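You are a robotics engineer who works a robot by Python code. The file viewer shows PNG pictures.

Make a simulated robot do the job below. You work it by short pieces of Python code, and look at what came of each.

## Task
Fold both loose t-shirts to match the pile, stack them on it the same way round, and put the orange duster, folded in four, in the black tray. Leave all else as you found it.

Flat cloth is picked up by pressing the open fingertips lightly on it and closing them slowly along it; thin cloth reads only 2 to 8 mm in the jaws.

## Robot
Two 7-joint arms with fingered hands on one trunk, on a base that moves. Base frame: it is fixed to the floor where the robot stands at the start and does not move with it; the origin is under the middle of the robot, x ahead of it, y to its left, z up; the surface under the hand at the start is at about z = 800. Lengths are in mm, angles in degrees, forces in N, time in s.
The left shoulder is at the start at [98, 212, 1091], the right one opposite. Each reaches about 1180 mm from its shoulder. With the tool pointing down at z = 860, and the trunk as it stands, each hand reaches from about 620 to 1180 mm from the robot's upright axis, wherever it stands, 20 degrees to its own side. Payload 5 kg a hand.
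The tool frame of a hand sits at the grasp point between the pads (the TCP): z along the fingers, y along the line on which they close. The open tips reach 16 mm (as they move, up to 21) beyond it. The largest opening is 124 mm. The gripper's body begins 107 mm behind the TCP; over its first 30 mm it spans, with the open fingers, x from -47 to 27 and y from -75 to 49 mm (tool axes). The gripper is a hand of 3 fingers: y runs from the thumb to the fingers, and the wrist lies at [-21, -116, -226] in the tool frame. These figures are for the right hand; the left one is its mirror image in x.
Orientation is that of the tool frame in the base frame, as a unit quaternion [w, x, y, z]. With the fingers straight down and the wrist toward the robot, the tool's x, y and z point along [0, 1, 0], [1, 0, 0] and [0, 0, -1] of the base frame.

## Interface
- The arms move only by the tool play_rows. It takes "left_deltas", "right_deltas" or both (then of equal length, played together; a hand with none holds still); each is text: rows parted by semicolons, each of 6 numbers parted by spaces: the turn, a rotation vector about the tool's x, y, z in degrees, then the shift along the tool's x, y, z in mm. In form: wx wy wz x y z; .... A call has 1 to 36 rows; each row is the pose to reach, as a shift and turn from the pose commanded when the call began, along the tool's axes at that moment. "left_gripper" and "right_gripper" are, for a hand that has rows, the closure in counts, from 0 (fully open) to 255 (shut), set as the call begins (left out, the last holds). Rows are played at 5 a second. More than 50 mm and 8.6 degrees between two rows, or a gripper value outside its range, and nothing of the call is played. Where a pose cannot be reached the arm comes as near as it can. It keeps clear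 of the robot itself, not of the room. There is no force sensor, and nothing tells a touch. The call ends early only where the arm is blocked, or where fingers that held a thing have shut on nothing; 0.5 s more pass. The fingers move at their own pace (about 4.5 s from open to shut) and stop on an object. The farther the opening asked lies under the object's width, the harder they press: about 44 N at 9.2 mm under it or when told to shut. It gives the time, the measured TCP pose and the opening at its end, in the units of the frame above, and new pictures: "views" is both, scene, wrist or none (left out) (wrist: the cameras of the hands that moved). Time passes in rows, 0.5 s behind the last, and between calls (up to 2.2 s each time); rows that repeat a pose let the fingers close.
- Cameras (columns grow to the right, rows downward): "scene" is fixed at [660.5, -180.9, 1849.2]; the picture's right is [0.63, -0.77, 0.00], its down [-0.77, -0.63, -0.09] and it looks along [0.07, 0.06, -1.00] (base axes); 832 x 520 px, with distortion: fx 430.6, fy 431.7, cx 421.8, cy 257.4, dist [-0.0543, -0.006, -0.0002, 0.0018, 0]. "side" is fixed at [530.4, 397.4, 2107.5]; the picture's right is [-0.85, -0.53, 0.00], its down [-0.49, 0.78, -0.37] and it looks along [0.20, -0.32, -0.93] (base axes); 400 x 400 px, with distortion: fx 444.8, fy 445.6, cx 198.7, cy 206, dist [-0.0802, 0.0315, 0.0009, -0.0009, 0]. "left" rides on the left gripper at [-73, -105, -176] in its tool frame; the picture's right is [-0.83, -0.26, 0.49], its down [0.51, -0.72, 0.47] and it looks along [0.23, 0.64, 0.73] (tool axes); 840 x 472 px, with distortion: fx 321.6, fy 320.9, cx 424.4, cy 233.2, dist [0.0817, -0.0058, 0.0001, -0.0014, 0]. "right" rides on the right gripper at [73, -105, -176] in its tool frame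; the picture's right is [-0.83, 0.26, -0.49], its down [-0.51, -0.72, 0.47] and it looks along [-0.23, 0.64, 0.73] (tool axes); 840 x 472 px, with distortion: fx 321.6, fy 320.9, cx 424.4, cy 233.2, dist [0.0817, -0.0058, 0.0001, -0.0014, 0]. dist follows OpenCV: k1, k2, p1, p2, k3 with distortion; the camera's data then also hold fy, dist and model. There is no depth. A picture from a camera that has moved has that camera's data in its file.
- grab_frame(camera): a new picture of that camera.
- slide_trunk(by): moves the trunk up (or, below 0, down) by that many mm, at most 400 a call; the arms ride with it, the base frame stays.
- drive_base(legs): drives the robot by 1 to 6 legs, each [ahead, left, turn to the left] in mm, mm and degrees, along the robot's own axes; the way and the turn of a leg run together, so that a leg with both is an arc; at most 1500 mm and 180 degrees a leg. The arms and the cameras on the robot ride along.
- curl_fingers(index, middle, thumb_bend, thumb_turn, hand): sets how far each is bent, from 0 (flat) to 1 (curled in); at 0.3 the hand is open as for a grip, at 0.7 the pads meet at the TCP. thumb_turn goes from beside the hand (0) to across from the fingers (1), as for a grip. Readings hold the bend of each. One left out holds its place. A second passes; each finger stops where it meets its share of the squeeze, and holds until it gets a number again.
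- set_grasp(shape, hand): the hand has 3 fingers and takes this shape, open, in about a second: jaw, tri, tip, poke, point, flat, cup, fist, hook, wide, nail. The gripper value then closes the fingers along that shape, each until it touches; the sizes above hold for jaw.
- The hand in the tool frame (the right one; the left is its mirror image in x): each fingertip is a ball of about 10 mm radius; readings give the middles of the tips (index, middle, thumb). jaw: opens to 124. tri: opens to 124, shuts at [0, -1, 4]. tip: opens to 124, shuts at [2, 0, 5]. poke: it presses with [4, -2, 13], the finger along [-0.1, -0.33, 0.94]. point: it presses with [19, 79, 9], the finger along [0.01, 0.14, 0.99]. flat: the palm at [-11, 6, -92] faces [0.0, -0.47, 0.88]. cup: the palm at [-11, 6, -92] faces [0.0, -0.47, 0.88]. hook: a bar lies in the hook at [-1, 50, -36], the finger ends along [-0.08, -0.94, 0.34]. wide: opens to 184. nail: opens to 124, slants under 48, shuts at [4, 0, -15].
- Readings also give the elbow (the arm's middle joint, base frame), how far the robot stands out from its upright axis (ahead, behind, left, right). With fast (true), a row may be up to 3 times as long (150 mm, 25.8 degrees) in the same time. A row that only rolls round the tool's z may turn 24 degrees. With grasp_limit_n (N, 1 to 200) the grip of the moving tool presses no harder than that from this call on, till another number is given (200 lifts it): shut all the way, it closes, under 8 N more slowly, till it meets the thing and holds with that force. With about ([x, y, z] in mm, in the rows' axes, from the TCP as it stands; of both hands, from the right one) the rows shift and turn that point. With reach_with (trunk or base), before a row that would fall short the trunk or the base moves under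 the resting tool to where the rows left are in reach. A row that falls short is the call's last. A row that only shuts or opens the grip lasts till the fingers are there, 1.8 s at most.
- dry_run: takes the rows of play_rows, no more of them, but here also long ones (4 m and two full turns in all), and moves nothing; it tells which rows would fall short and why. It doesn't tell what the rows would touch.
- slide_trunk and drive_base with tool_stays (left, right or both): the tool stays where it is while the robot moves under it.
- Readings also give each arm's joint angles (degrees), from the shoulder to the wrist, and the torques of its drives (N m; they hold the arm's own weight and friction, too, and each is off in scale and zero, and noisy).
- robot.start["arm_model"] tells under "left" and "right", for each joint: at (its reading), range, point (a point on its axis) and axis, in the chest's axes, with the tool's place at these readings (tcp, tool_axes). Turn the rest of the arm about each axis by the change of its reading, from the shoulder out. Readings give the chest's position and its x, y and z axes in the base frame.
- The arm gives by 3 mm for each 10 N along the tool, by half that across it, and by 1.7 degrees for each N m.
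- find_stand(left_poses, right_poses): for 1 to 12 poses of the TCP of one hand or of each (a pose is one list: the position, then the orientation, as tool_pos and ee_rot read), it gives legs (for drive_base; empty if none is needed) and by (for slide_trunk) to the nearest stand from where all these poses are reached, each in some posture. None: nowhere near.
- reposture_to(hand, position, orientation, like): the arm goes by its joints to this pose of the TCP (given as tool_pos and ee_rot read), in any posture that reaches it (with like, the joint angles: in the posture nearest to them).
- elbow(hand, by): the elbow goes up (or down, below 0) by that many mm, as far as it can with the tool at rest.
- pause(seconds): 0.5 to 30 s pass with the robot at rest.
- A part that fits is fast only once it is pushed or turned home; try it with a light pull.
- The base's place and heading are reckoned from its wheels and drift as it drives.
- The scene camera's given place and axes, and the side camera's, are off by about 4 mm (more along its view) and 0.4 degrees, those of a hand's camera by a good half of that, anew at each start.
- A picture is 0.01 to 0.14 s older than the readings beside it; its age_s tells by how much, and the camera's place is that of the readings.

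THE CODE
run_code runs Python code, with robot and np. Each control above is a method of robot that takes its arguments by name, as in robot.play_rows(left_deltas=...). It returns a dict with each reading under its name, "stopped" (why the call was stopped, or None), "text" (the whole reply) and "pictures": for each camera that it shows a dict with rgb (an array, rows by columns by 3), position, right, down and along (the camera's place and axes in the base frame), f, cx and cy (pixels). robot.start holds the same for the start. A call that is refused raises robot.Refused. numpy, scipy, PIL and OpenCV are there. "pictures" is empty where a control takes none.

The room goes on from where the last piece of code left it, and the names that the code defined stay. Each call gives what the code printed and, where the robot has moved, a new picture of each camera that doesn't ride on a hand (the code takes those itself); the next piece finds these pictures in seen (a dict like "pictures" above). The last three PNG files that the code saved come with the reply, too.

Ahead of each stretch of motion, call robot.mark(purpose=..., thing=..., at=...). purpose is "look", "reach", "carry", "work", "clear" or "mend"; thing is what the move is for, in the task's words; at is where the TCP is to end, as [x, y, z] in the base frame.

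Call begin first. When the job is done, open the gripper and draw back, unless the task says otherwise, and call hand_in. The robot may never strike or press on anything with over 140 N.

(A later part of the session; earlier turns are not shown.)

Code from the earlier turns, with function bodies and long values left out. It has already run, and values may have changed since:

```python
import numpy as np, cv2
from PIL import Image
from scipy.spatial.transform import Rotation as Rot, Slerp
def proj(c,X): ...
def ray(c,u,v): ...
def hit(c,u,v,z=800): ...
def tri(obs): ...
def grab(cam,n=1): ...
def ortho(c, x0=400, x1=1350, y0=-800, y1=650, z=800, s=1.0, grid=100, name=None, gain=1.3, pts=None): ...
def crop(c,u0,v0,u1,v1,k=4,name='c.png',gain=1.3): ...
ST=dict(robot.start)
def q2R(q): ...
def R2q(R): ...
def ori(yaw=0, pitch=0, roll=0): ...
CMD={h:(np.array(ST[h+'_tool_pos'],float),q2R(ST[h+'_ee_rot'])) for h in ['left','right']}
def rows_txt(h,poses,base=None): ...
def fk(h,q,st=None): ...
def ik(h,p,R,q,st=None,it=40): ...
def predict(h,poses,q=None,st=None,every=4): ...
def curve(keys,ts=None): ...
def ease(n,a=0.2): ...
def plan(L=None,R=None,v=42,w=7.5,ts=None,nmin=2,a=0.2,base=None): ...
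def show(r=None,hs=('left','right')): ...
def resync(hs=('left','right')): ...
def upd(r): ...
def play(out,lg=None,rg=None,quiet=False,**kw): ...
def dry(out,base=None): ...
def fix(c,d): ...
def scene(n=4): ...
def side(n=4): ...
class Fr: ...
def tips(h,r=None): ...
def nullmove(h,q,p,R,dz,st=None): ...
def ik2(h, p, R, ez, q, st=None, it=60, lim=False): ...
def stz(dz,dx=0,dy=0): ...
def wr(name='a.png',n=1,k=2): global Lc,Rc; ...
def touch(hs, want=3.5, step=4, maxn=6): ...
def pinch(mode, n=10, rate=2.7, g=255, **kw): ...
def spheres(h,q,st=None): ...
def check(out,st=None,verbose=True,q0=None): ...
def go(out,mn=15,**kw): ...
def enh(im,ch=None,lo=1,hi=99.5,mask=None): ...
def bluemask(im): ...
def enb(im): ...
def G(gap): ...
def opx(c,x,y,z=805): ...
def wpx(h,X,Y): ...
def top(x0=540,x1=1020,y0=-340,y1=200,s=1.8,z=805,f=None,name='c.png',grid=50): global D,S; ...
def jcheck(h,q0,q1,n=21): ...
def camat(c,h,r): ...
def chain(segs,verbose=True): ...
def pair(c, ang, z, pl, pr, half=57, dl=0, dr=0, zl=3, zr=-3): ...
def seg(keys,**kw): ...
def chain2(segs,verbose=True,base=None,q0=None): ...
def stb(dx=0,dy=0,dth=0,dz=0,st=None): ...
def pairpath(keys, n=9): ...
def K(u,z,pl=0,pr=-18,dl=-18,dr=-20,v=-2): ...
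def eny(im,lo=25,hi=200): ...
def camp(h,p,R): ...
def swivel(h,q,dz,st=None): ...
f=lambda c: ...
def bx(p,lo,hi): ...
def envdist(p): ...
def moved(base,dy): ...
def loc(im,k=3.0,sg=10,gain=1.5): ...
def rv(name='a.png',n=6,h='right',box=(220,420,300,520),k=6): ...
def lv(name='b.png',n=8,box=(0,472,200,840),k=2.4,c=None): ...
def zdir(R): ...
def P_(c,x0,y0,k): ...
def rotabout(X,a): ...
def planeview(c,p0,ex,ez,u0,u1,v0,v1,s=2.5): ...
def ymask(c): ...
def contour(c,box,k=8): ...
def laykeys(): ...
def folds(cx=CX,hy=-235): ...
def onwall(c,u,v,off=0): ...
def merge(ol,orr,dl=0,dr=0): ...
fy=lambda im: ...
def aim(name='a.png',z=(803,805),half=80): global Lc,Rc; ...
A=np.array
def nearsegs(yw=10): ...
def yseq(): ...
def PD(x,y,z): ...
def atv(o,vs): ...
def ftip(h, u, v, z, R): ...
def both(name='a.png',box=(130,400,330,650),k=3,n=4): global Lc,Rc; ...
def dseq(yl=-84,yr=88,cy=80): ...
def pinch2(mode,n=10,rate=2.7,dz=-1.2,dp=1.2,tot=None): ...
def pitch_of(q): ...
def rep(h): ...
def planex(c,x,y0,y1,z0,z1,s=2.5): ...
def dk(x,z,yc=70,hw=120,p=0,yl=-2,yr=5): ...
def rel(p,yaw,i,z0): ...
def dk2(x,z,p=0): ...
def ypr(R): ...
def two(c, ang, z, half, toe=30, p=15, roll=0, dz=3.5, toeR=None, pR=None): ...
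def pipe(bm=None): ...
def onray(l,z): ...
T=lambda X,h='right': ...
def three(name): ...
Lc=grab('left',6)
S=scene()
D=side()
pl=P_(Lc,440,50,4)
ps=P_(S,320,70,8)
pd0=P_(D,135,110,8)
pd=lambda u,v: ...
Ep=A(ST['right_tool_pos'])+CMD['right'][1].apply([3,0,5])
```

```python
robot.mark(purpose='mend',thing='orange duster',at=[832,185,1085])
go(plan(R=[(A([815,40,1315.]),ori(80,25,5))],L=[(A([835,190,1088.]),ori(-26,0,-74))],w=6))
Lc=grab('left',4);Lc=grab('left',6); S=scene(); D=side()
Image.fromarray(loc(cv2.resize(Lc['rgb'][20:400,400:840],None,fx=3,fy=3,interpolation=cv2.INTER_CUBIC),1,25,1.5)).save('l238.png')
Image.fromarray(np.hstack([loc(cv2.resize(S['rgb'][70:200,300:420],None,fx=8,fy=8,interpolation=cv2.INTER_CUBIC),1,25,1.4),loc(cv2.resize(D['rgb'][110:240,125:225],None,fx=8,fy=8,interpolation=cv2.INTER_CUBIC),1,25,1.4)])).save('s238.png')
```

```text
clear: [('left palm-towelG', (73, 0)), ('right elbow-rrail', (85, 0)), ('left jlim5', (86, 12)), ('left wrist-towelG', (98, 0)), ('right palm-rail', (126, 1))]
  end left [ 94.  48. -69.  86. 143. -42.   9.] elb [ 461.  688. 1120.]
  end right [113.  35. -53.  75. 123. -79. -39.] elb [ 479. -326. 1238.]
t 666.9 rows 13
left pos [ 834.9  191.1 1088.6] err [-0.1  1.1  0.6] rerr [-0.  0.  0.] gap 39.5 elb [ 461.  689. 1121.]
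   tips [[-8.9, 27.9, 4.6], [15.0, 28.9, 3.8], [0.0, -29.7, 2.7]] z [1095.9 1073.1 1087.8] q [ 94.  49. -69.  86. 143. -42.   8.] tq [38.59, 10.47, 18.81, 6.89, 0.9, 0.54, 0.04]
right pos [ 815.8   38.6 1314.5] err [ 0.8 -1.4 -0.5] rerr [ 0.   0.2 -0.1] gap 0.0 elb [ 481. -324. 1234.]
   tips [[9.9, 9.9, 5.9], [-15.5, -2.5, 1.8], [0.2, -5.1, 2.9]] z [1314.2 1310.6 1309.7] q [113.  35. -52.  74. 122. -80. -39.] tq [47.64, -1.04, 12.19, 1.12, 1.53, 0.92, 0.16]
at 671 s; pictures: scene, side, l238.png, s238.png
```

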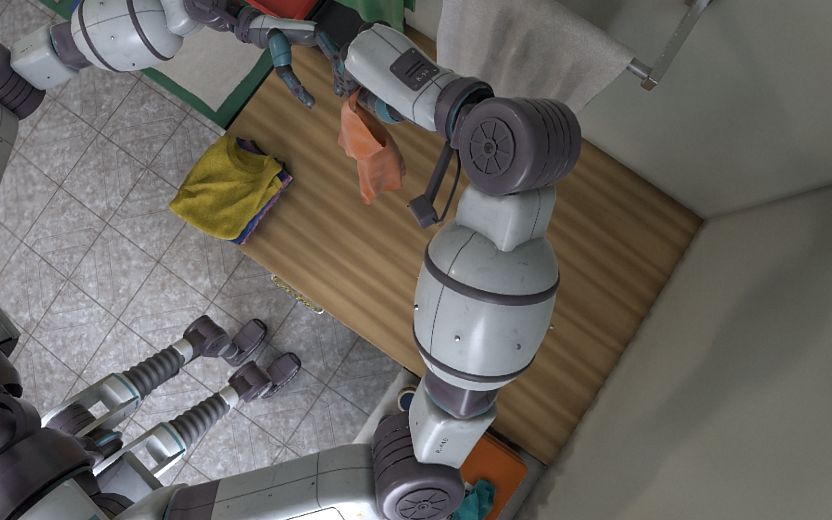

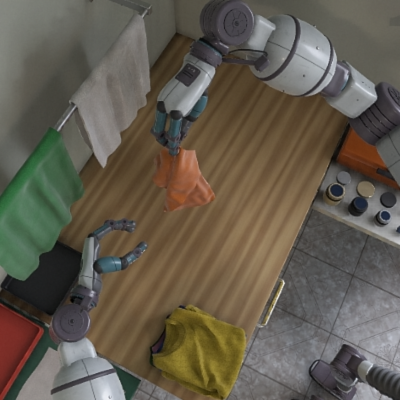

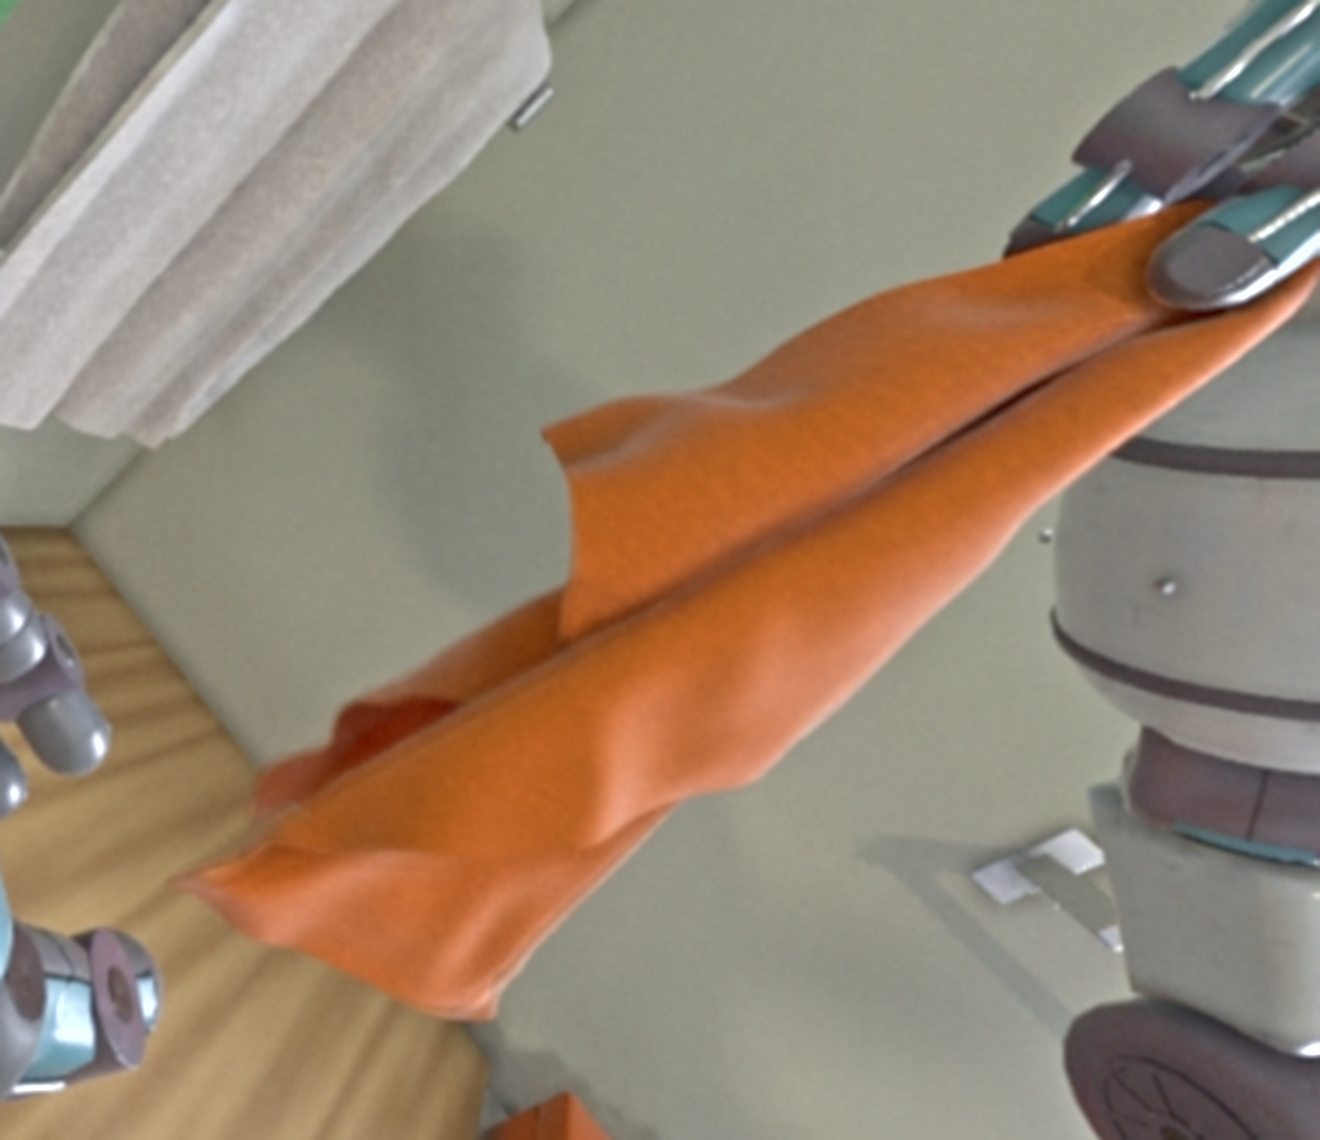

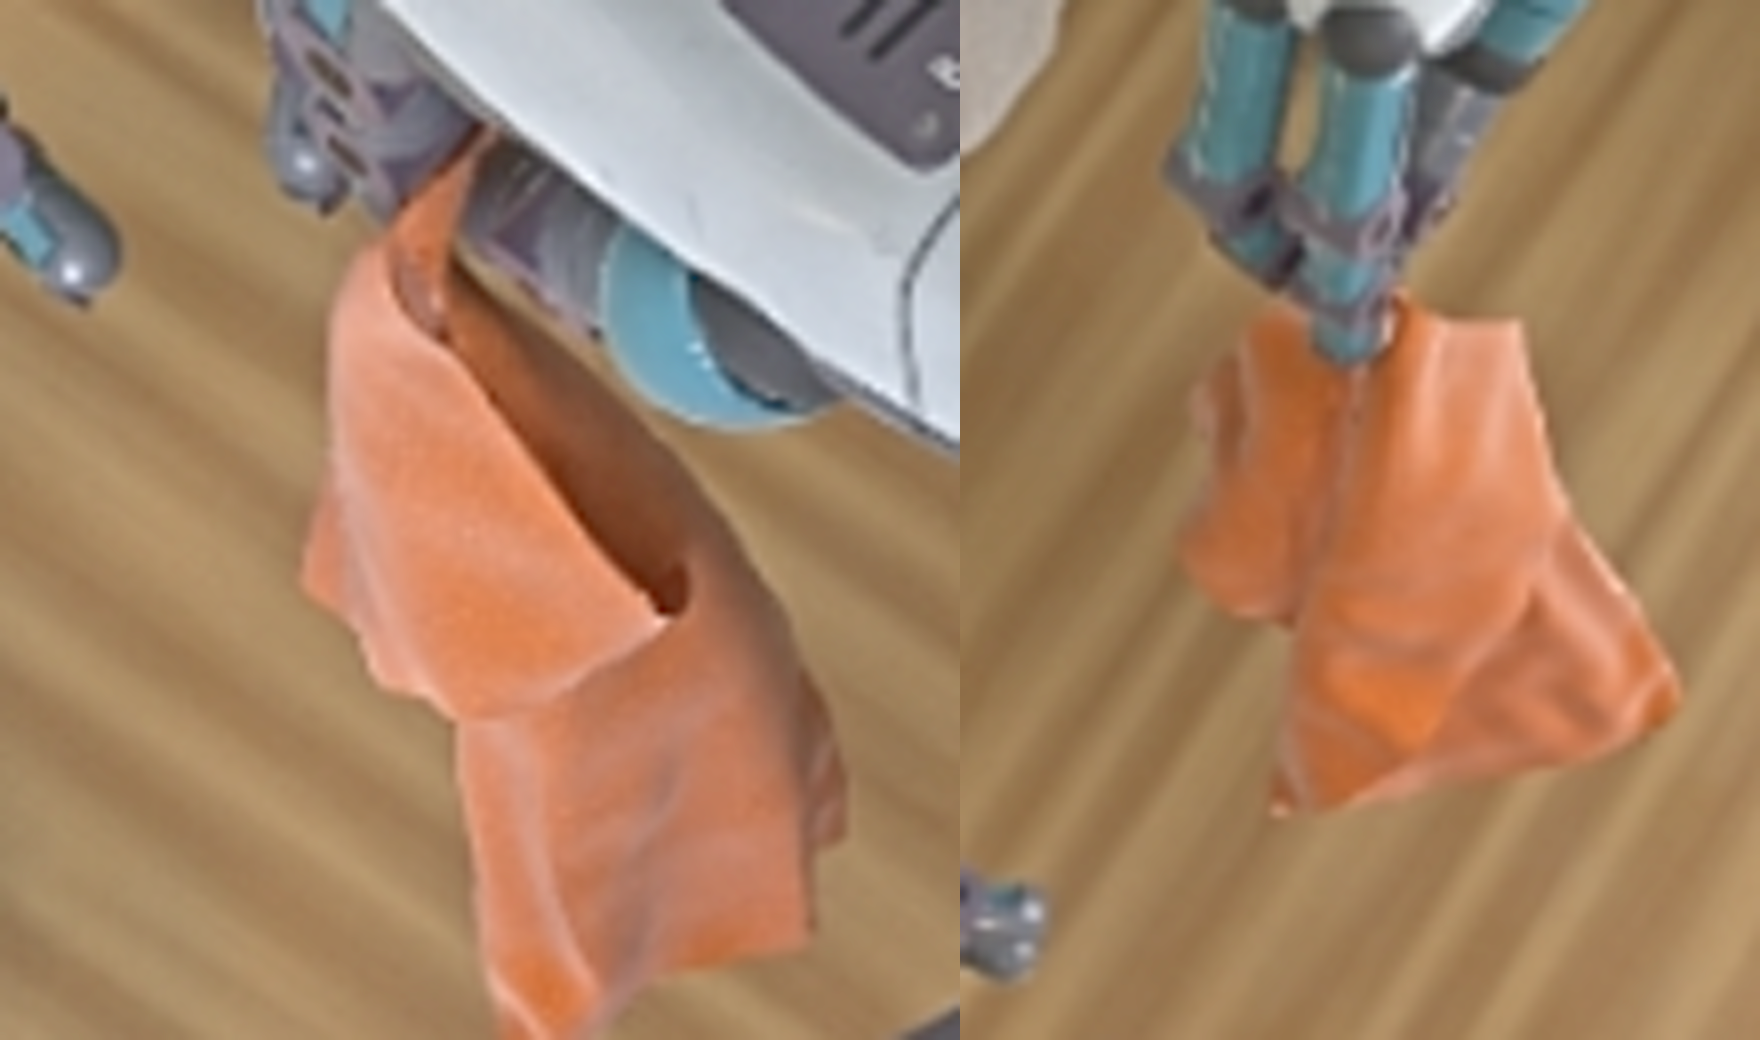

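```python
pl=P_(Lc,400,20,3); ps=P_(S,300,70,8); pd0=P_(D,125,110,8); pd=lambda u,v:pd0(u-960,v)
Ep=A(ST['right_tool_pos'])+CMD['right'][1].apply([3,0,5])
for nm,obs in (('C',[pl(543,431),pd(1195,395)]),('C',[pl(543,431),pd(1182,545)]),('C',[pl(543,431),pd(1205,445)]),('A',[pl(178,882),pd(1275,812),ps(303,580)]),('e1',[pl(720,388),pd(1215,470)]),('e2',[pl(880,292),pd(1245,320)]),('s',[pl(562,640),pd(1290,622)])):
    X,e=tri(obs); print(nm,X.round(),np.round(e,1),(X-Ep).round(),round(np.linalg.norm(X-Ep)))
for RR,RL in ((ori(130,10,0),ori(-35,0,-72)),(ori(140,5,0),ori(-30,0,-72)),(ori(135,15,-10),ori(-30,0,-72))):
    chain2([dict(R=[(A([760,40,1250.]),RR)],L=[(A([835,185,1140.]),RL)])])
```

```text
C [ 865.   48. 1214.] [0.2 0.2] [ 52.   7. -97.] 110
C [ 850.   88. 1211.] [7.3 7.3] [ 38.  47. -99.] 116
C [ 859.   59. 1212.] [4.2 4.2] [ 46.  18. -98.] 110
A [ 805.  112. 1068.] [13.7 15.4 22.9] [  -8.   70. -242.] 252
e1 [ 838.   76. 1246.] [2.5 2.5] [ 25.  35. -65.] 78
e2 [ 839.   50. 1285.] [0.1 0.1] [ 27.   9. -25.] 37
s [ 813.   81. 1182.] [0.3 0.3] [  -0.   40. -128.] 134
clear: [('right jlim6', (10, 8)), ('left palm-towelG', (65, 8)), ('left wrist-towelG', (76, 8)), ('left jlim5', (81, 8)), ('right wrist-rail', (115, 8))]
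  end left [100.  45. -69.  80. 144. -54.   8.] elb [ 491.  663. 1147.]
  end right [ 118.   25.  -61.   65.  129. -112.  -74.] elb [ 522. -253. 1262.]
clear: [('right jlim6', (0, 9)), ('left palm-towelG', (74, 10)), ('left jlim5', (84, 0)), ('left wrist-towelG', (98, 10)), ('right wrist-rail', (121, 9))]
  end left [100.  47. -70.  84. 142. -47.  11.] elb [ 478.  680. 1150.]
  end right [ 124.   24.  -72.   64.  132. -115.  -85.] elb [ 522. -243. 1305.]
clear: [('right jlim6', (20, 8)), ('left palm-towelG', (74, 8)), ('left jlim5', (85, 0)), ('left wrist-towelG', (98, 8)), ('right wrist-rail', (114, 8))]
  end left [100.  47. -70.  84. 142. -47.  11.] elb [ 478.  680. 1150.]
  end right [ 113.   27.  -55.   68.  130. -110.  -80.] elb [ 516. -266. 1232.]
at 671 s; pictures: none, as the robot has not moved
```

```python
for pR,RR in ((A([750,40,1170.]),ori(150,0,0)),(A([750,40,1170.]),ori(150,10,-20)),(A([750,40,1170.]),ori(150,-10,-20)),(A([740,40,1150.]),ori(155,0,-25)),(A([740,40,1150.]),ori(150,15,-30))):
    print(ypr(RR),zdir(RR).round(2)); chain2([dict(R=[(pR,RR)],L=[(A([830,170,1075.]),ori(-35,0,-72))])])
```

```text
[150   0   0] [ 0.  0. -1.]
clear: [('right jlim6', (1, 11)), ('left palm-towelG', (70, 10)), ('left wrist-towelG', (81, 11)), ('left jlim5', (82, 9)), ('right wrist-rail', (99, 8))]
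  end left [ 95.  43. -69.  79. 143. -52.   4.] elb [ 488.  655. 1116.]
  end right [ 119.   26.  -73.   72.  125. -115.  -94.] elb [ 521. -253. 1267.]
[150  10 -20] [ 0.03  0.38 -0.93]
clear: [('right jlim6', (21, 11)), ('left palm-towelG', (70, 10)), ('left wrist-towelG', (81, 11)), ('left jlim5', (82, 9)), ('right wrist-rail', (104, 9))]
  end left [ 95.  43. -69.  79. 143. -52.   4.] elb [ 488.  655. 1116.]
  end right [ 107.   29.  -55.   75.  126. -110.  -98.] elb [ 502. -284. 1183.]
[150 -10 -20] [ 0.31  0.21 -0.93]
clear: [('right jlim6', (41, 12)), ('left palm-towelG', (70, 11)), ('left wrist-towelG', (81, 12)), ('left jlim5', (82, 10)), ('right elbow-rrail', (140, 0))]
  end left [ 95.  43. -69.  79. 143. -52.   4.] elb [ 488.  655. 1116.]
  end right [ 109.   33.  -58.   87.  113. -105. -100.] elb [ 490. -307. 1205.]
[155   0 -25] [ 0.18  0.38 -0.91]
clear: [('right jlim6', (33, 12)), ('left palm-towelG', (70, 11)), ('left wrist-towelG', (81, 12)), ('left jlim5', (82, 10)), ('right wrist-rail', (131, 7))]
  end left [ 95.  43. -69.  79. 143. -52.   4.] elb [ 488.  655. 1116.]
  end right [ 104.   32.  -54.   84.  120. -107. -105.] elb [ 486. -306. 1169.]
[150  15 -30] [ 0.06  0.55 -0.84]
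clear: [('right jlim6', (43, 10)), ('left palm-towelG', (70, 10)), ('left wrist-towelG', (81, 10)), ('left jlim5', (82, 8)), ('right wrist-rail', (120, 7))]
  end left [ 95.  43. -69.  79. 143. -52.   4.] elb [ 488.  655. 1116.]
  end right [  98.   32.  -48.   79.  128. -104. -101.] elb [ 478. -305. 1130.]
at 671 s; pictures: none, as the robot has not moved
```

```python
robot.mark(purpose='mend',thing='orange duster',at=[820,175,1095])
go(plan(R=[(A([755,35,1175.]),ori(150,-3,-24))],L=[(A([822,180,1100.]),ori(-32,0,-72))],w=6))
Lc=grab('left',4);Lc=grab('left',6); S=scene(); D=side(); Rc=grab('right',4)
Image.fromarray(loc(cv2.resize(Lc['rgb'][120:450,380:740],None,fx=4,fy=4,interpolation=cv2.INTER_CUBIC),1,25,1.5)).save('l239.png')
Image.fromarray(np.hstack([loc(cv2.resize(S['rgb'][90:220,280:400],None,fx=8,fy=8,interpolation=cv2.INTER_CUBIC),1,25,1.4),loc(cv2.resize(D['rgb'][130:260,135:235],None,fx=8,fy=8,interpolation=cv2.INTER_CUBIC),1,25,1.4)])).save('s239.png')
Image.fromarray(Rc['rgb']).save('r239.png')
```

```text
clear: [('right jlim6', (39, 15)), ('left palm-towelG', (82, 2)), ('left jlim5', (84, 0)), ('left wrist-towelG', (102, 15)), ('right elbow-rrail', (139, 0))]
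  end left [ 97.  47. -70.  84. 143. -48.   8.] elb [ 475.  677. 1130.]
  end right [ 107.   32.  -54.   83.  118. -105. -102.] elb [ 489. -307. 1191.]
t 674.6 rows 16
left pos [ 822.1  181.1 1100.1] err [0.1 1.1 0.1] rerr [ 0.3 -0.2 -0.1] gap 39.5 elb [ 474.  676. 1129.]
   tips [[-8.9, 27.9, 4.6], [15.0, 28.9, 3.8], [0.0, -29.7, 2.7]] z [1107.1 1084.5 1099.4] q [ 96.  47. -69.  84. 143. -49.   8.] tq [40.48, 10.52, 19.64, 7.64, 1.17, 0.62, 0.01]
right pos [ 755.9   33.9 1174.6] err [ 0.9 -1.1 -0.4] rerr [-0.2 -0.1  0. ] gap 0.0 elb [ 488. -309. 1194.]
   tips [[9.8, 8.8, 5.8], [-15.2, -2.4, 3.1], [-1.4, -4.0, 2.6]] z [1164.9 1178.1 1173. ] q [ 108.   33.  -55.   83.  119. -105. -103.] tq [46.78, -0.34, 12.53, 0.78, 1.36, 0.05, 0.11]
at 676 s; pictures: scene, side, l239.png, s239.png, r239.png
```

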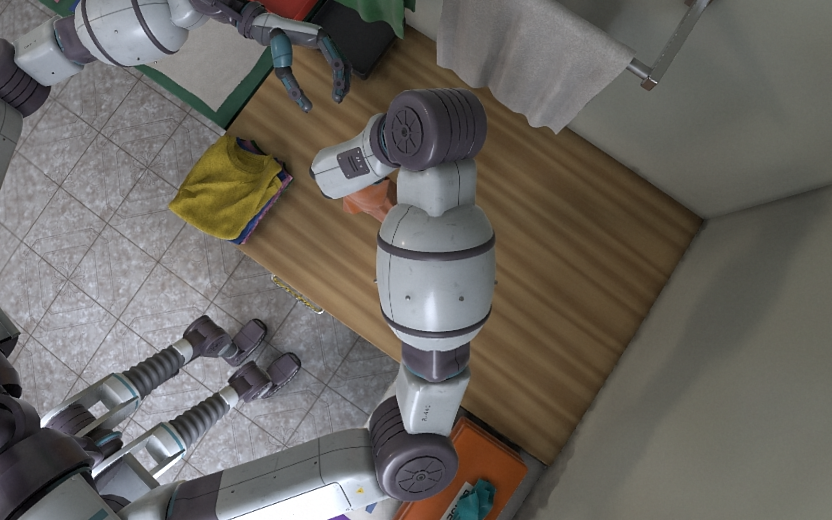

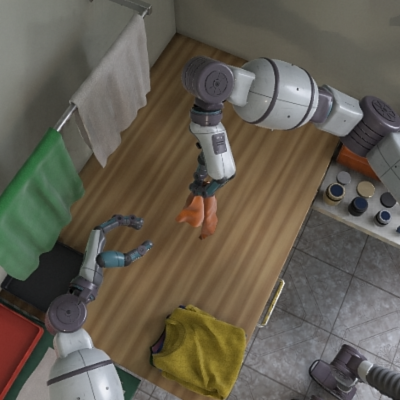

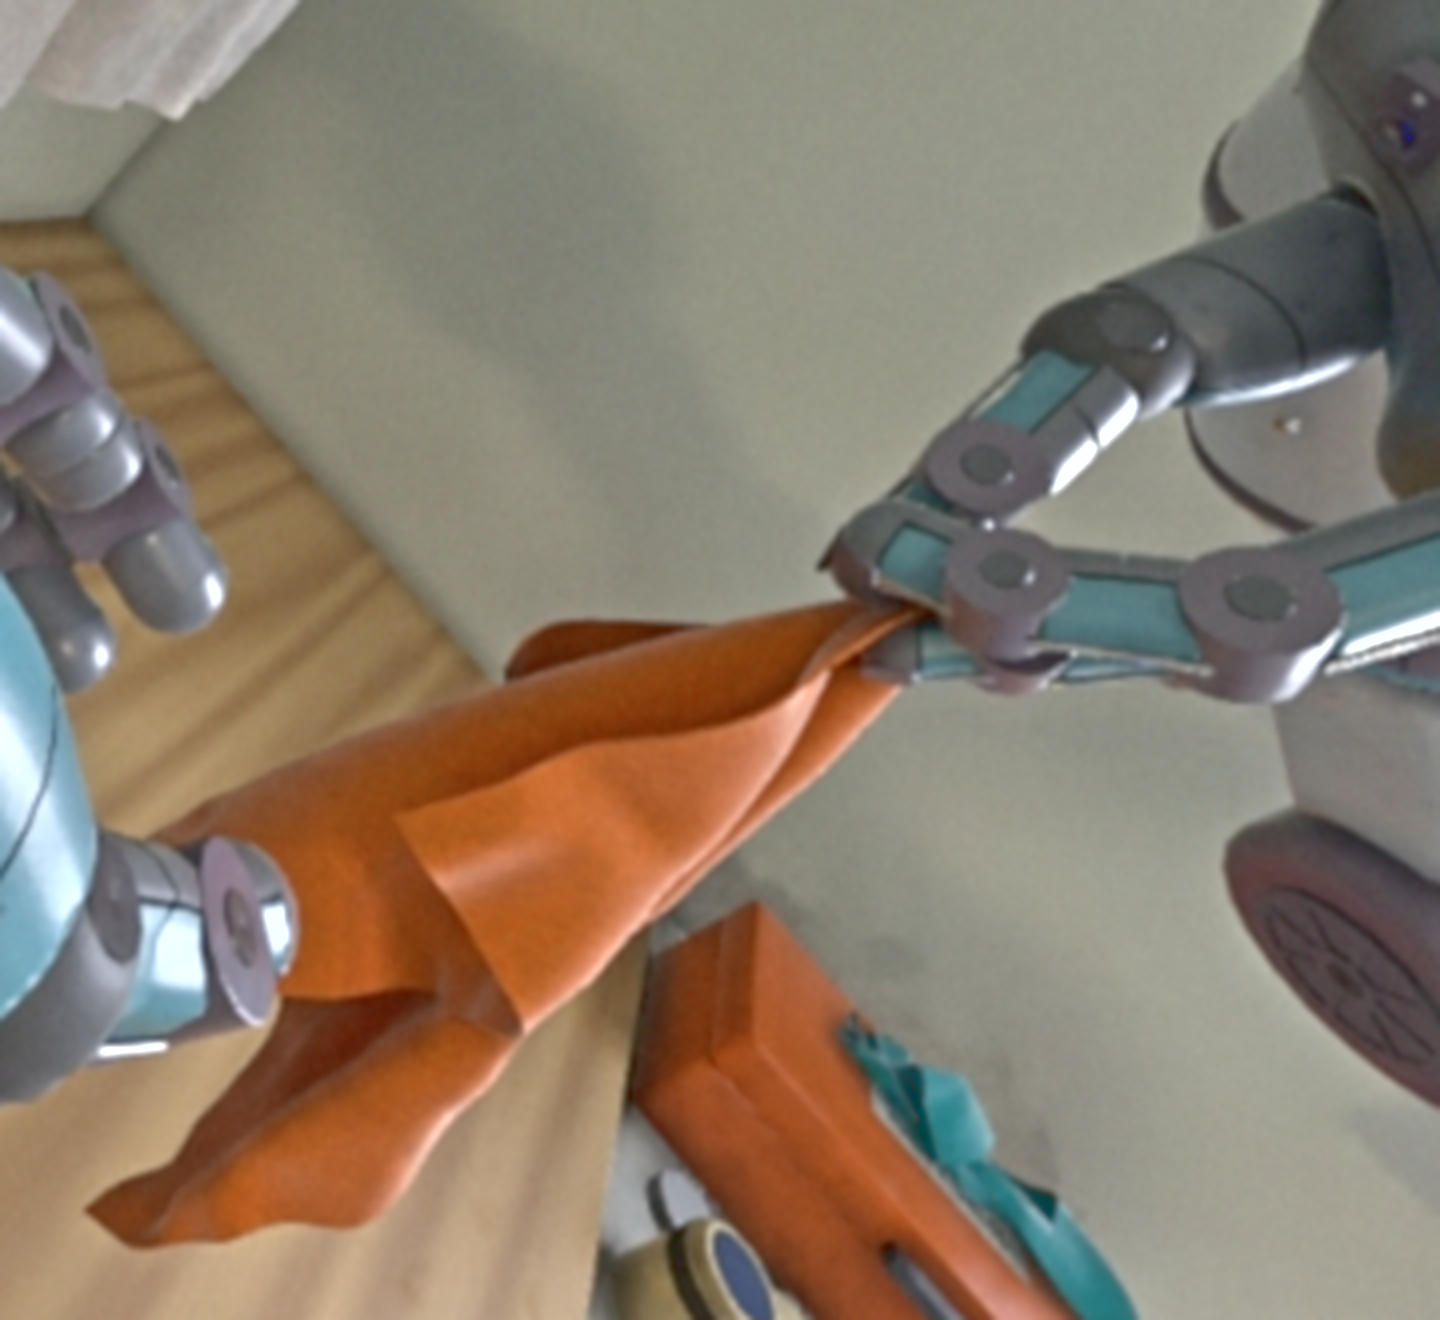

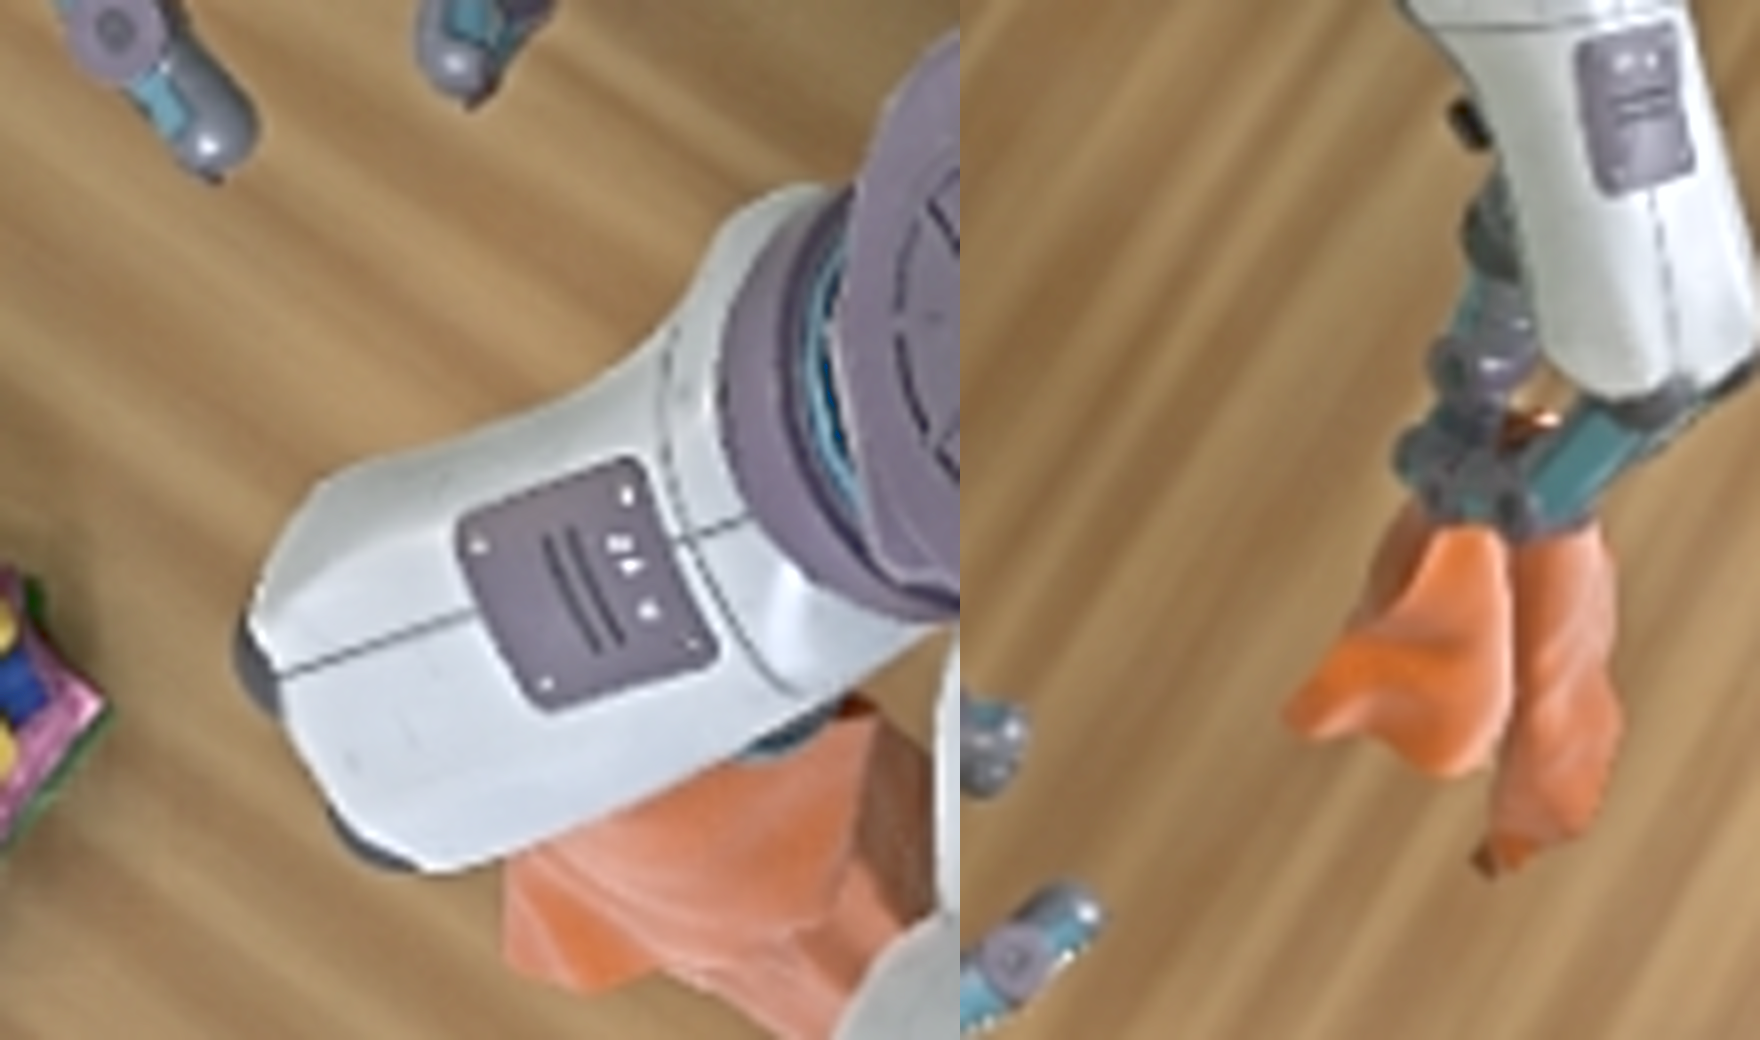

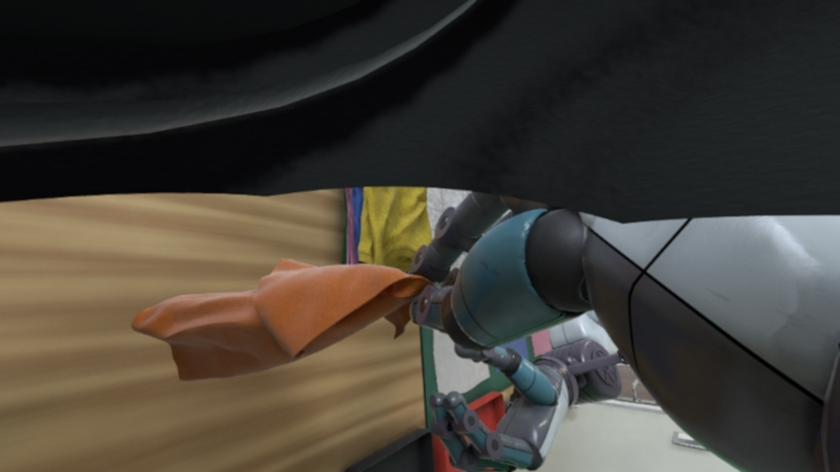

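```python
pl=P_(Lc,380,120,4); pd0=P_(D,135,130,8); pd=lambda u,v:pd0(u-960,v)
for nm,obs in (('C',[pl(398,820),pd(1283,718),(Rc,395.5,338)]),('C',[pl(398,820),(Rc,395.5,338)]),('top1',[pl(585,745),pd(1385,622)]),('top1b',[pl(500,788),pd(1340,655)]),('top2',[pl(790,700),pd(1435,535)]),('s1',[pl(440,885),pd(1320,742)]),('s2',[pl(522,1032),pd(1455,778)]),('s3',[pl(470,935),pd(1365,728)])):
    X,e=tri(obs); print(nm,X.round(),np.round(e,1),T(X,'left'))
```

```text
C [ 780.  105. 1079.] [1.5 2.1 2.7] [-7.  4. 88.]
C [ 780.  104. 1080.] [1.8 1.8] [-7.  5. 89.]
top1 [ 763.   72. 1111.] [2.2 2.2] [-48.   7. 113.]
top1b [ 770.   84. 1095.] [0.5 0.5] [-28.   7. 105.]
top2 [ 751.   56. 1150.] [3.4 3.4] [-92.   5. 120.]
s1 [ 764.  107. 1080.] [0. 0.] [-10. -11.  95.]
s2 [ 726.   89. 1064.] [0.4 0.4] [ -5. -34. 133.]
s3 [ 753.   95. 1073.] [3.3 3.3] [ -8. -14. 112.]
at 676 s; pictures: none, as the robot has not moved
```

```python
p,R=CMD['left']; R2=R*Rot.from_euler('z',-25,degrees=True)*Rot.from_euler('x',8,degrees=True); pin=p+R.apply([-15,-2,101.]); tg=pin-R2.apply([-4,0,5]); print(tg.round(),ypr(R2))
robot.mark(purpose='reach',thing='orange duster',at=[float(v) for v in tg.round()])
go(plan(L=[(tg-zdir(R2)*45,R2),(tg,R2)],v=16),lg=G(36))
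Lc=grab('left',6); Rc=grab('right',6); D=side()
Image.fromarray(np.hstack([loc(cv2.resize(Lc['rgb'][200:380,370:550],None,fx=5,fy=5,interpolation=cv2.INTER_CUBIC),1,25,1.5),loc(cv2.resize(Rc['rgb'][270:420,330:480],None,fx=6,fy=6,interpolation=cv2.INTER_CUBIC),1,25,1.4)])).save('b240.png')
```

```text
[ 769.  101. 1081.] [-32 -26 -74]
clear: [('left palm-towelG', (81, 2)), ('left jlim5', (88, 0)), ('left wrist-towelG', (91, 5)), ('left cam-towelG', (134, 7)), ('left wrist-rail', (139, 6))]
  end left [107.  43. -84.  90. 135. -48.  40.] elb [ 506.  652. 1181.]
t 679.1 rows 14
left pos [ 768.6  101.8 1082.1] err [-0.6  0.5  1.2] rerr [ 0.2 -0.2  0.2] gap 33.6 elb [ 505.  652. 1178.]
   tips [[-7.5, 28.6, 4.0], [14.9, 26.9, 4.9], [-0.5, -27.6, 3.8]] z [1075.  1056.2 1093.7] q [106.  43. -83.  90. 135. -49.  40.] tq [39.86, 5.88, 19.61, 4.9, 0.88, 0.78, -0.05]
at 679 s; pictures: scene, side, b240.png
```

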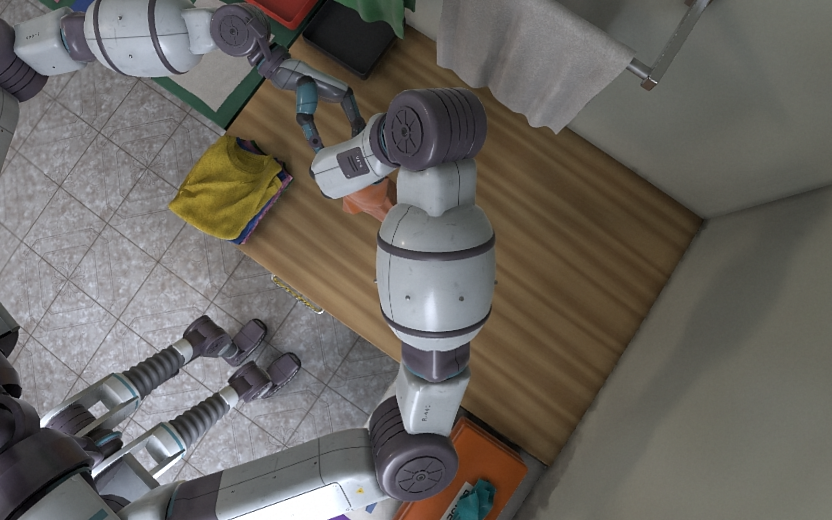

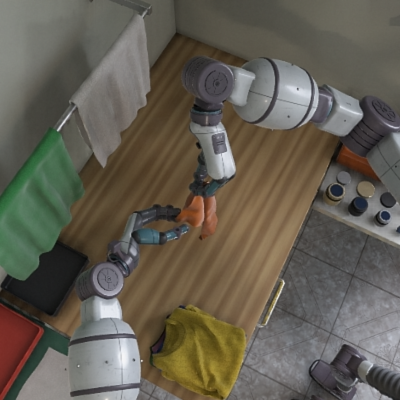

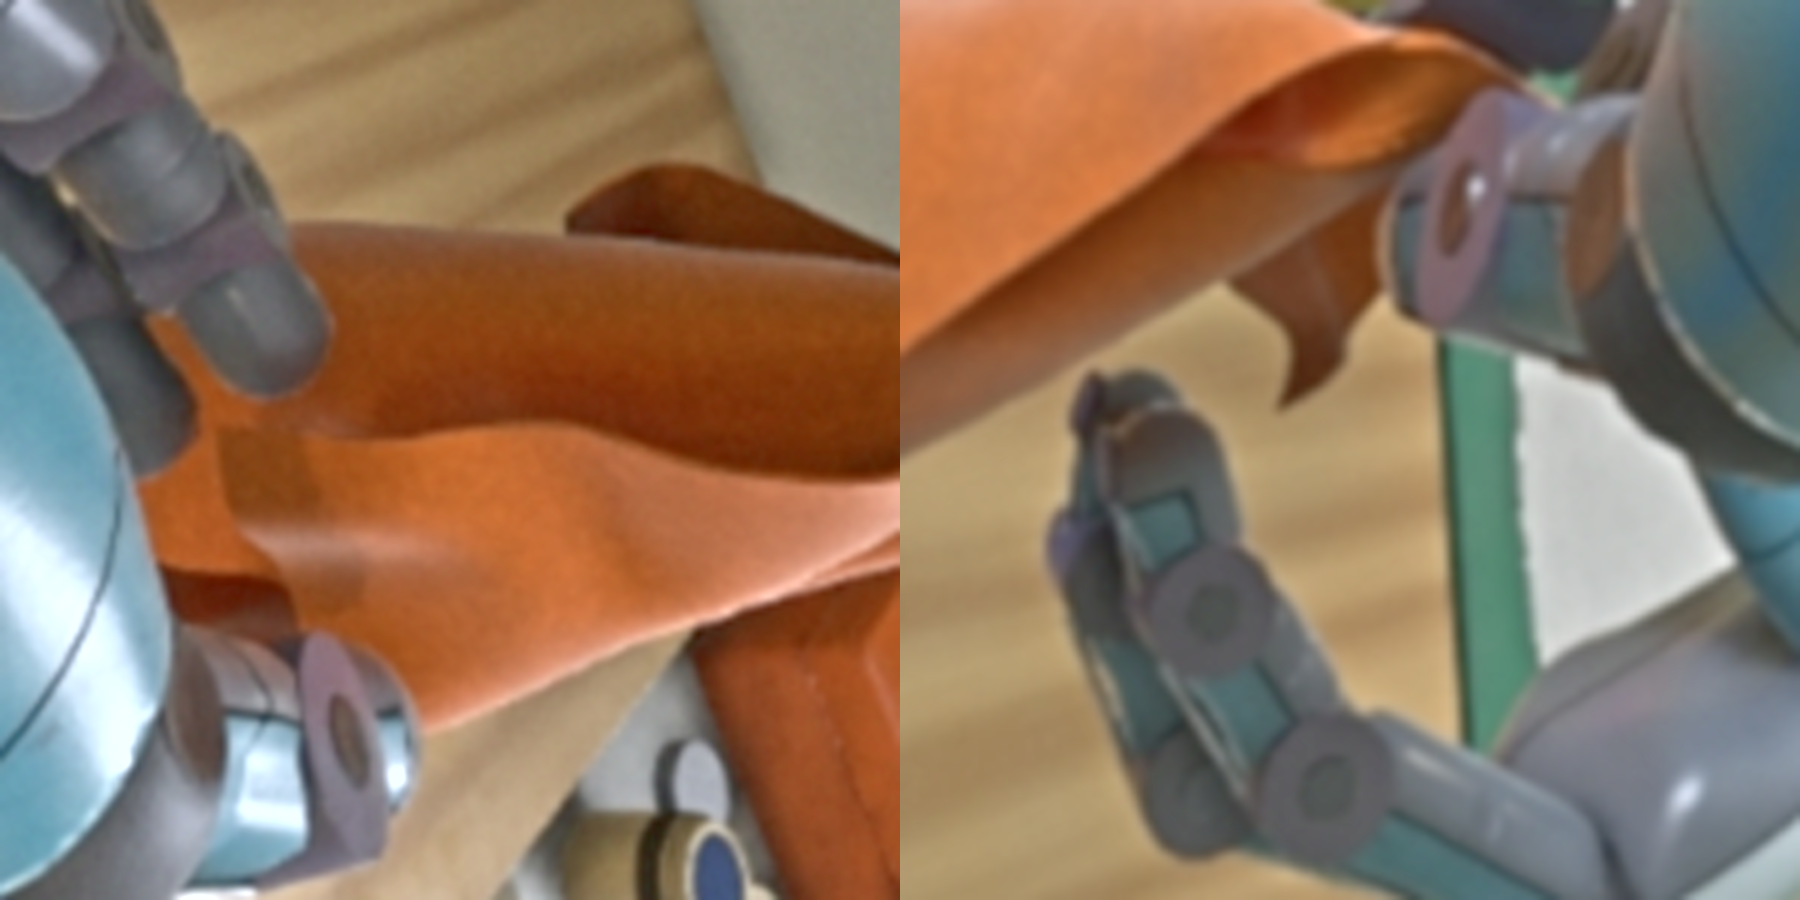

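```python
pl=P_(Lc,370,200,5); pr0=P_(Rc,330,270,6); pr=lambda u,v:pr0(u-900,v)
for l,r in (((215,427),(1280,410)),((238,525),(1285,325)),((330,437),(1342,365))):
    X,e=tri([pl(*l),pr(*r)]); print(X.round(),np.round(e,1),T(X,'left'))
X,e=tri([pl(215,427),pr(1280,410)]); c=T(X,'left'); print(c)
p,R=CMD['left']; d=A([c[0]-8,0,c[2]+9]); print(d)
if np.abs(d).max()<10:
    play({'left':[(p+R.apply(d*min(1,(i+1)/2)),R) for i in range(10)]},lg=255,grasp_limit_n=30)
    Lc=grab('left',6); Rc=grab('right',6)
    Image.fromarray(np.hstack([loc(cv2.resize(Lc['rgb'][200:380,370:550],None,fx=5,fy=5,interpolation=cv2.INTER_CUBIC),1,25,1.5),loc(cv2.resize(Rc['rgb'][270:420,330:480],None,fx=6,fy=6,interpolation=cv2.INTER_CUBIC),1,25,1.4)])).save('b241.png')
```

```text
[ 781.  102. 1078.] [1.5 1.5] [ 1.  9. -7.]
[ 768.  104. 1078.] [1.6 1.6] [ 4. -1. -0.]
[ 775.   99. 1094.] [0.5 0.5] [-14.  -1.  -6.]
[ 1.  9. -7.]
[-7.  0.  2.]
t 681.4 rows 10
left pos [ 769.3   97.8 1087.2] err [-0.1  1.3  0.8] rerr [ 0.2 -0.2  0.2] gap 0.0 elb [ 507.  649. 1180.]
   tips [[-9.1, 4.7, 5.0], [16.5, 0.9, 4.4], [2.2, -9.7, 4.3]] z [1091.8 1071.5 1088.5] q [107.  43. -83.  90. 135. -49.  40.] tq [41.11, 5.8, 19.09, 4.78, 0.96, 0.84, -0.04]
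at 683 s; pictures: scene, side, b241.png
```

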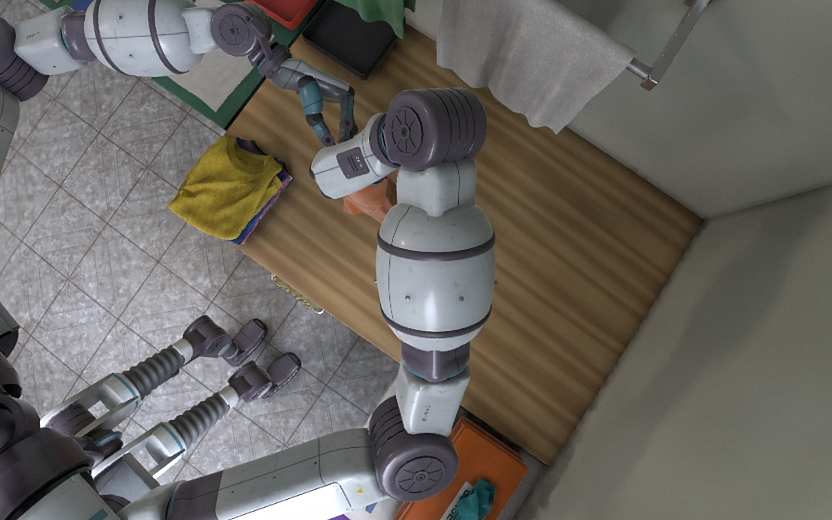

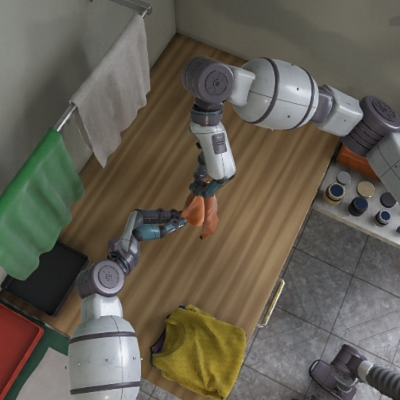

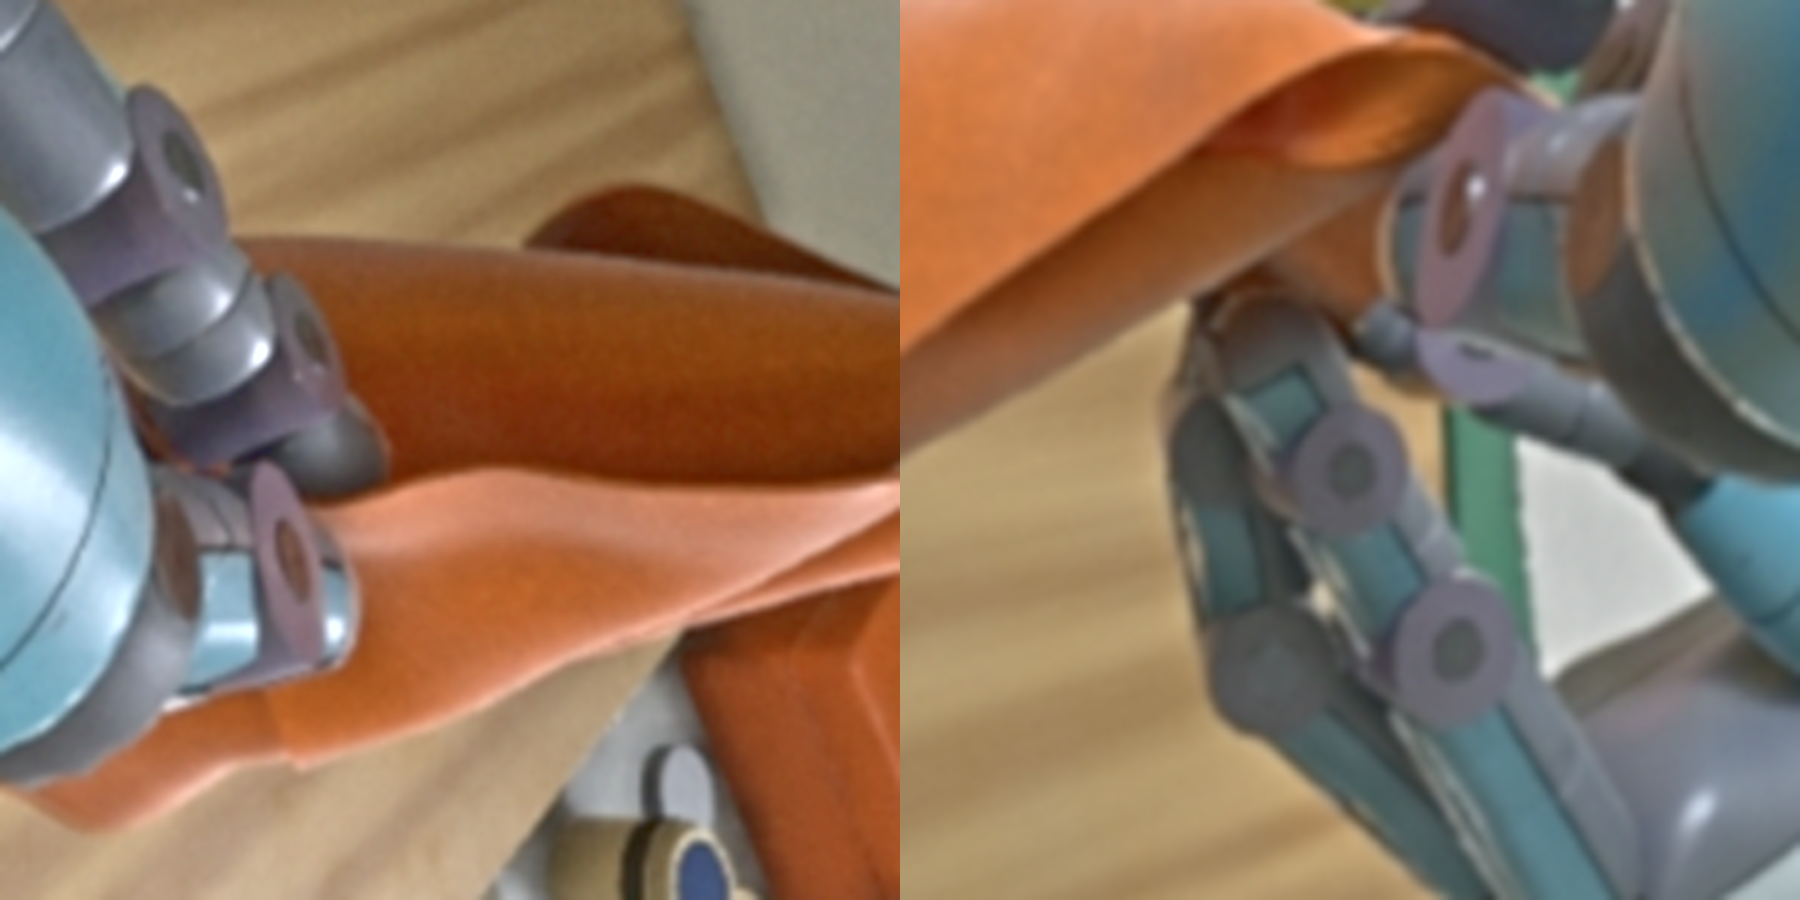

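```python
def pr2(c,ang,half,z,pl=0,pr=0,dl=0,dr=0,dz=3.5):
    d=A([np.cos(np.radians(ang)),np.sin(np.radians(ang))]); c=A(c,float)
    return (np.r_[c+half*d,z+dz],ori(ang-90+dl,pl)),(np.r_[c-half*d,z-dz],ori(ang+90+dr,pr))
k1=pr2((785,70),35,55,1165); k2=pr2((785,70),35,128,1165)
s1=dict(L=[(A([805,112,1115.]),ori(-42,-12,-40)),k1[0]],R=[(A([748,38,1170.]),ori(138,-2,-12)),k1[1]],v=20,w=6)
outs=chain2([s1,seg([k2])]); o=outs[0]; print([round(np.linalg.norm(a[0]-b[0])) for a,b in zip(o['left'],o['right'])])
```

```text
clear: [('Lpalm-Rpalm', (14, 17)), ('right jlim6', (41, 0)), ('Lcam-Rpalm', (63, 16)), ('Lpalm-Rwrist', (79, 17)), ('left wrist-towelG', (88, 6))]
  end left [130.  33. -90.  90.  96. -60.   8.] elb [ 543.  578. 1335.]
  end right [ 111.   31.  -62.   81.  118. -104.  -70.] elb [ 500. -293. 1217.]
clear: [('right jlim6', (45, 0)), ('left palm-towelG', (66, 1)), ('left palm-rail', (81, 1)), ('Lpalm-Rpalm', (86, 0)), ('Lcam-Rpalm', (93, 0))]
  end left [128.  33. -89.  80. 100. -62.  -3.] elb [ 547.  575. 1323.]
  end right [ 109.   39.  -60.   92.  121. -103.  -66.] elb [ 459. -350. 1205.]
[109, 109, 109, 109, 109, 109, 109, 109, 108, 108, 107, 107, 107, 108, 108, 109, 110, 110]
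at 683 s; pictures: none, as the robot has not moved
```

```python
def prs(half,c=(785,70),z=1165):
    a,b=pr2(c,35,half,z); return (a[0],ori(-55,0,-15)),(b[0],ori(125,0,0))
k1=prs(55)
s1=dict(L=[(A([805,112,1115.]),ori(-42,-12,-45)),k1[0]],R=[(A([748,38,1170.]),ori(138,-2,-12)),k1[1]],v=20,w=6)
robot.mark(purpose='mend',thing='orange duster',at=[float(v) for v in k1[0][0].round()])
go(plan(**s1))
Lc=grab('left',6); Rc=grab('right',6)
Image.fromarray(np.vstack([cv2.resize(c['rgb'],None,fx=1.6,fy=1.6,interpolation=cv2.INTER_CUBIC) for c in (Lc,Rc)])).save('w242.png')
```

```text
clear: [('right jlim6', (41, 0)), ('Lpalm-Rpalm', (44, 14)), ('left wrist-towelG', (83, 6)), ('left palm-towelG', (86, 8)), ('Lcam-Rpalm', (86, 14))]
  end left [124.  33. -85.  83. 109. -63.   3.] elb [ 550.  577. 1300.]
  end right [ 111.   31.  -62.   81.  118. -104.  -70.] elb [ 500. -293. 1217.]
t 686.0 rows 15
left pos [ 829.   101.2 1169.8] err [-1.1 -0.3  1.3] rerr [-0.1 -0.1  0. ] gap 0.0 elb [ 549.  578. 1302.]
   tips [[-9.2, 4.1, 5.7], [17.2, 3.5, 5.2], [3.1, -6.5, 2.6]] z [1166.7 1160.3 1166.5] q [124.  33. -85.  83. 109. -63.   3.] tq [44.76, 6.16, 18.37, -1.43, -0.86, 1.09, -0.17]
right pos [ 741.6   38.3 1161.6] err [ 1.7 -0.2  0.1] rerr [ 0.  -0.1  0.1] gap 0.0 elb [ 500. -293. 1218.]
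   tips [[9.8, 8.8, 5.8], [-15.2, -2.4, 3.1], [-1.4, -4.0, 2.6]] z [1155.8 1158.5 1159. ] q [ 111.   31.  -62.   80.  118. -104.  -70.] tq [47.09, 1.26, 13.18, 0.87, 1.6, -1.27, 0.46]
at 687 s; pictures: scene, side, w242.png
```

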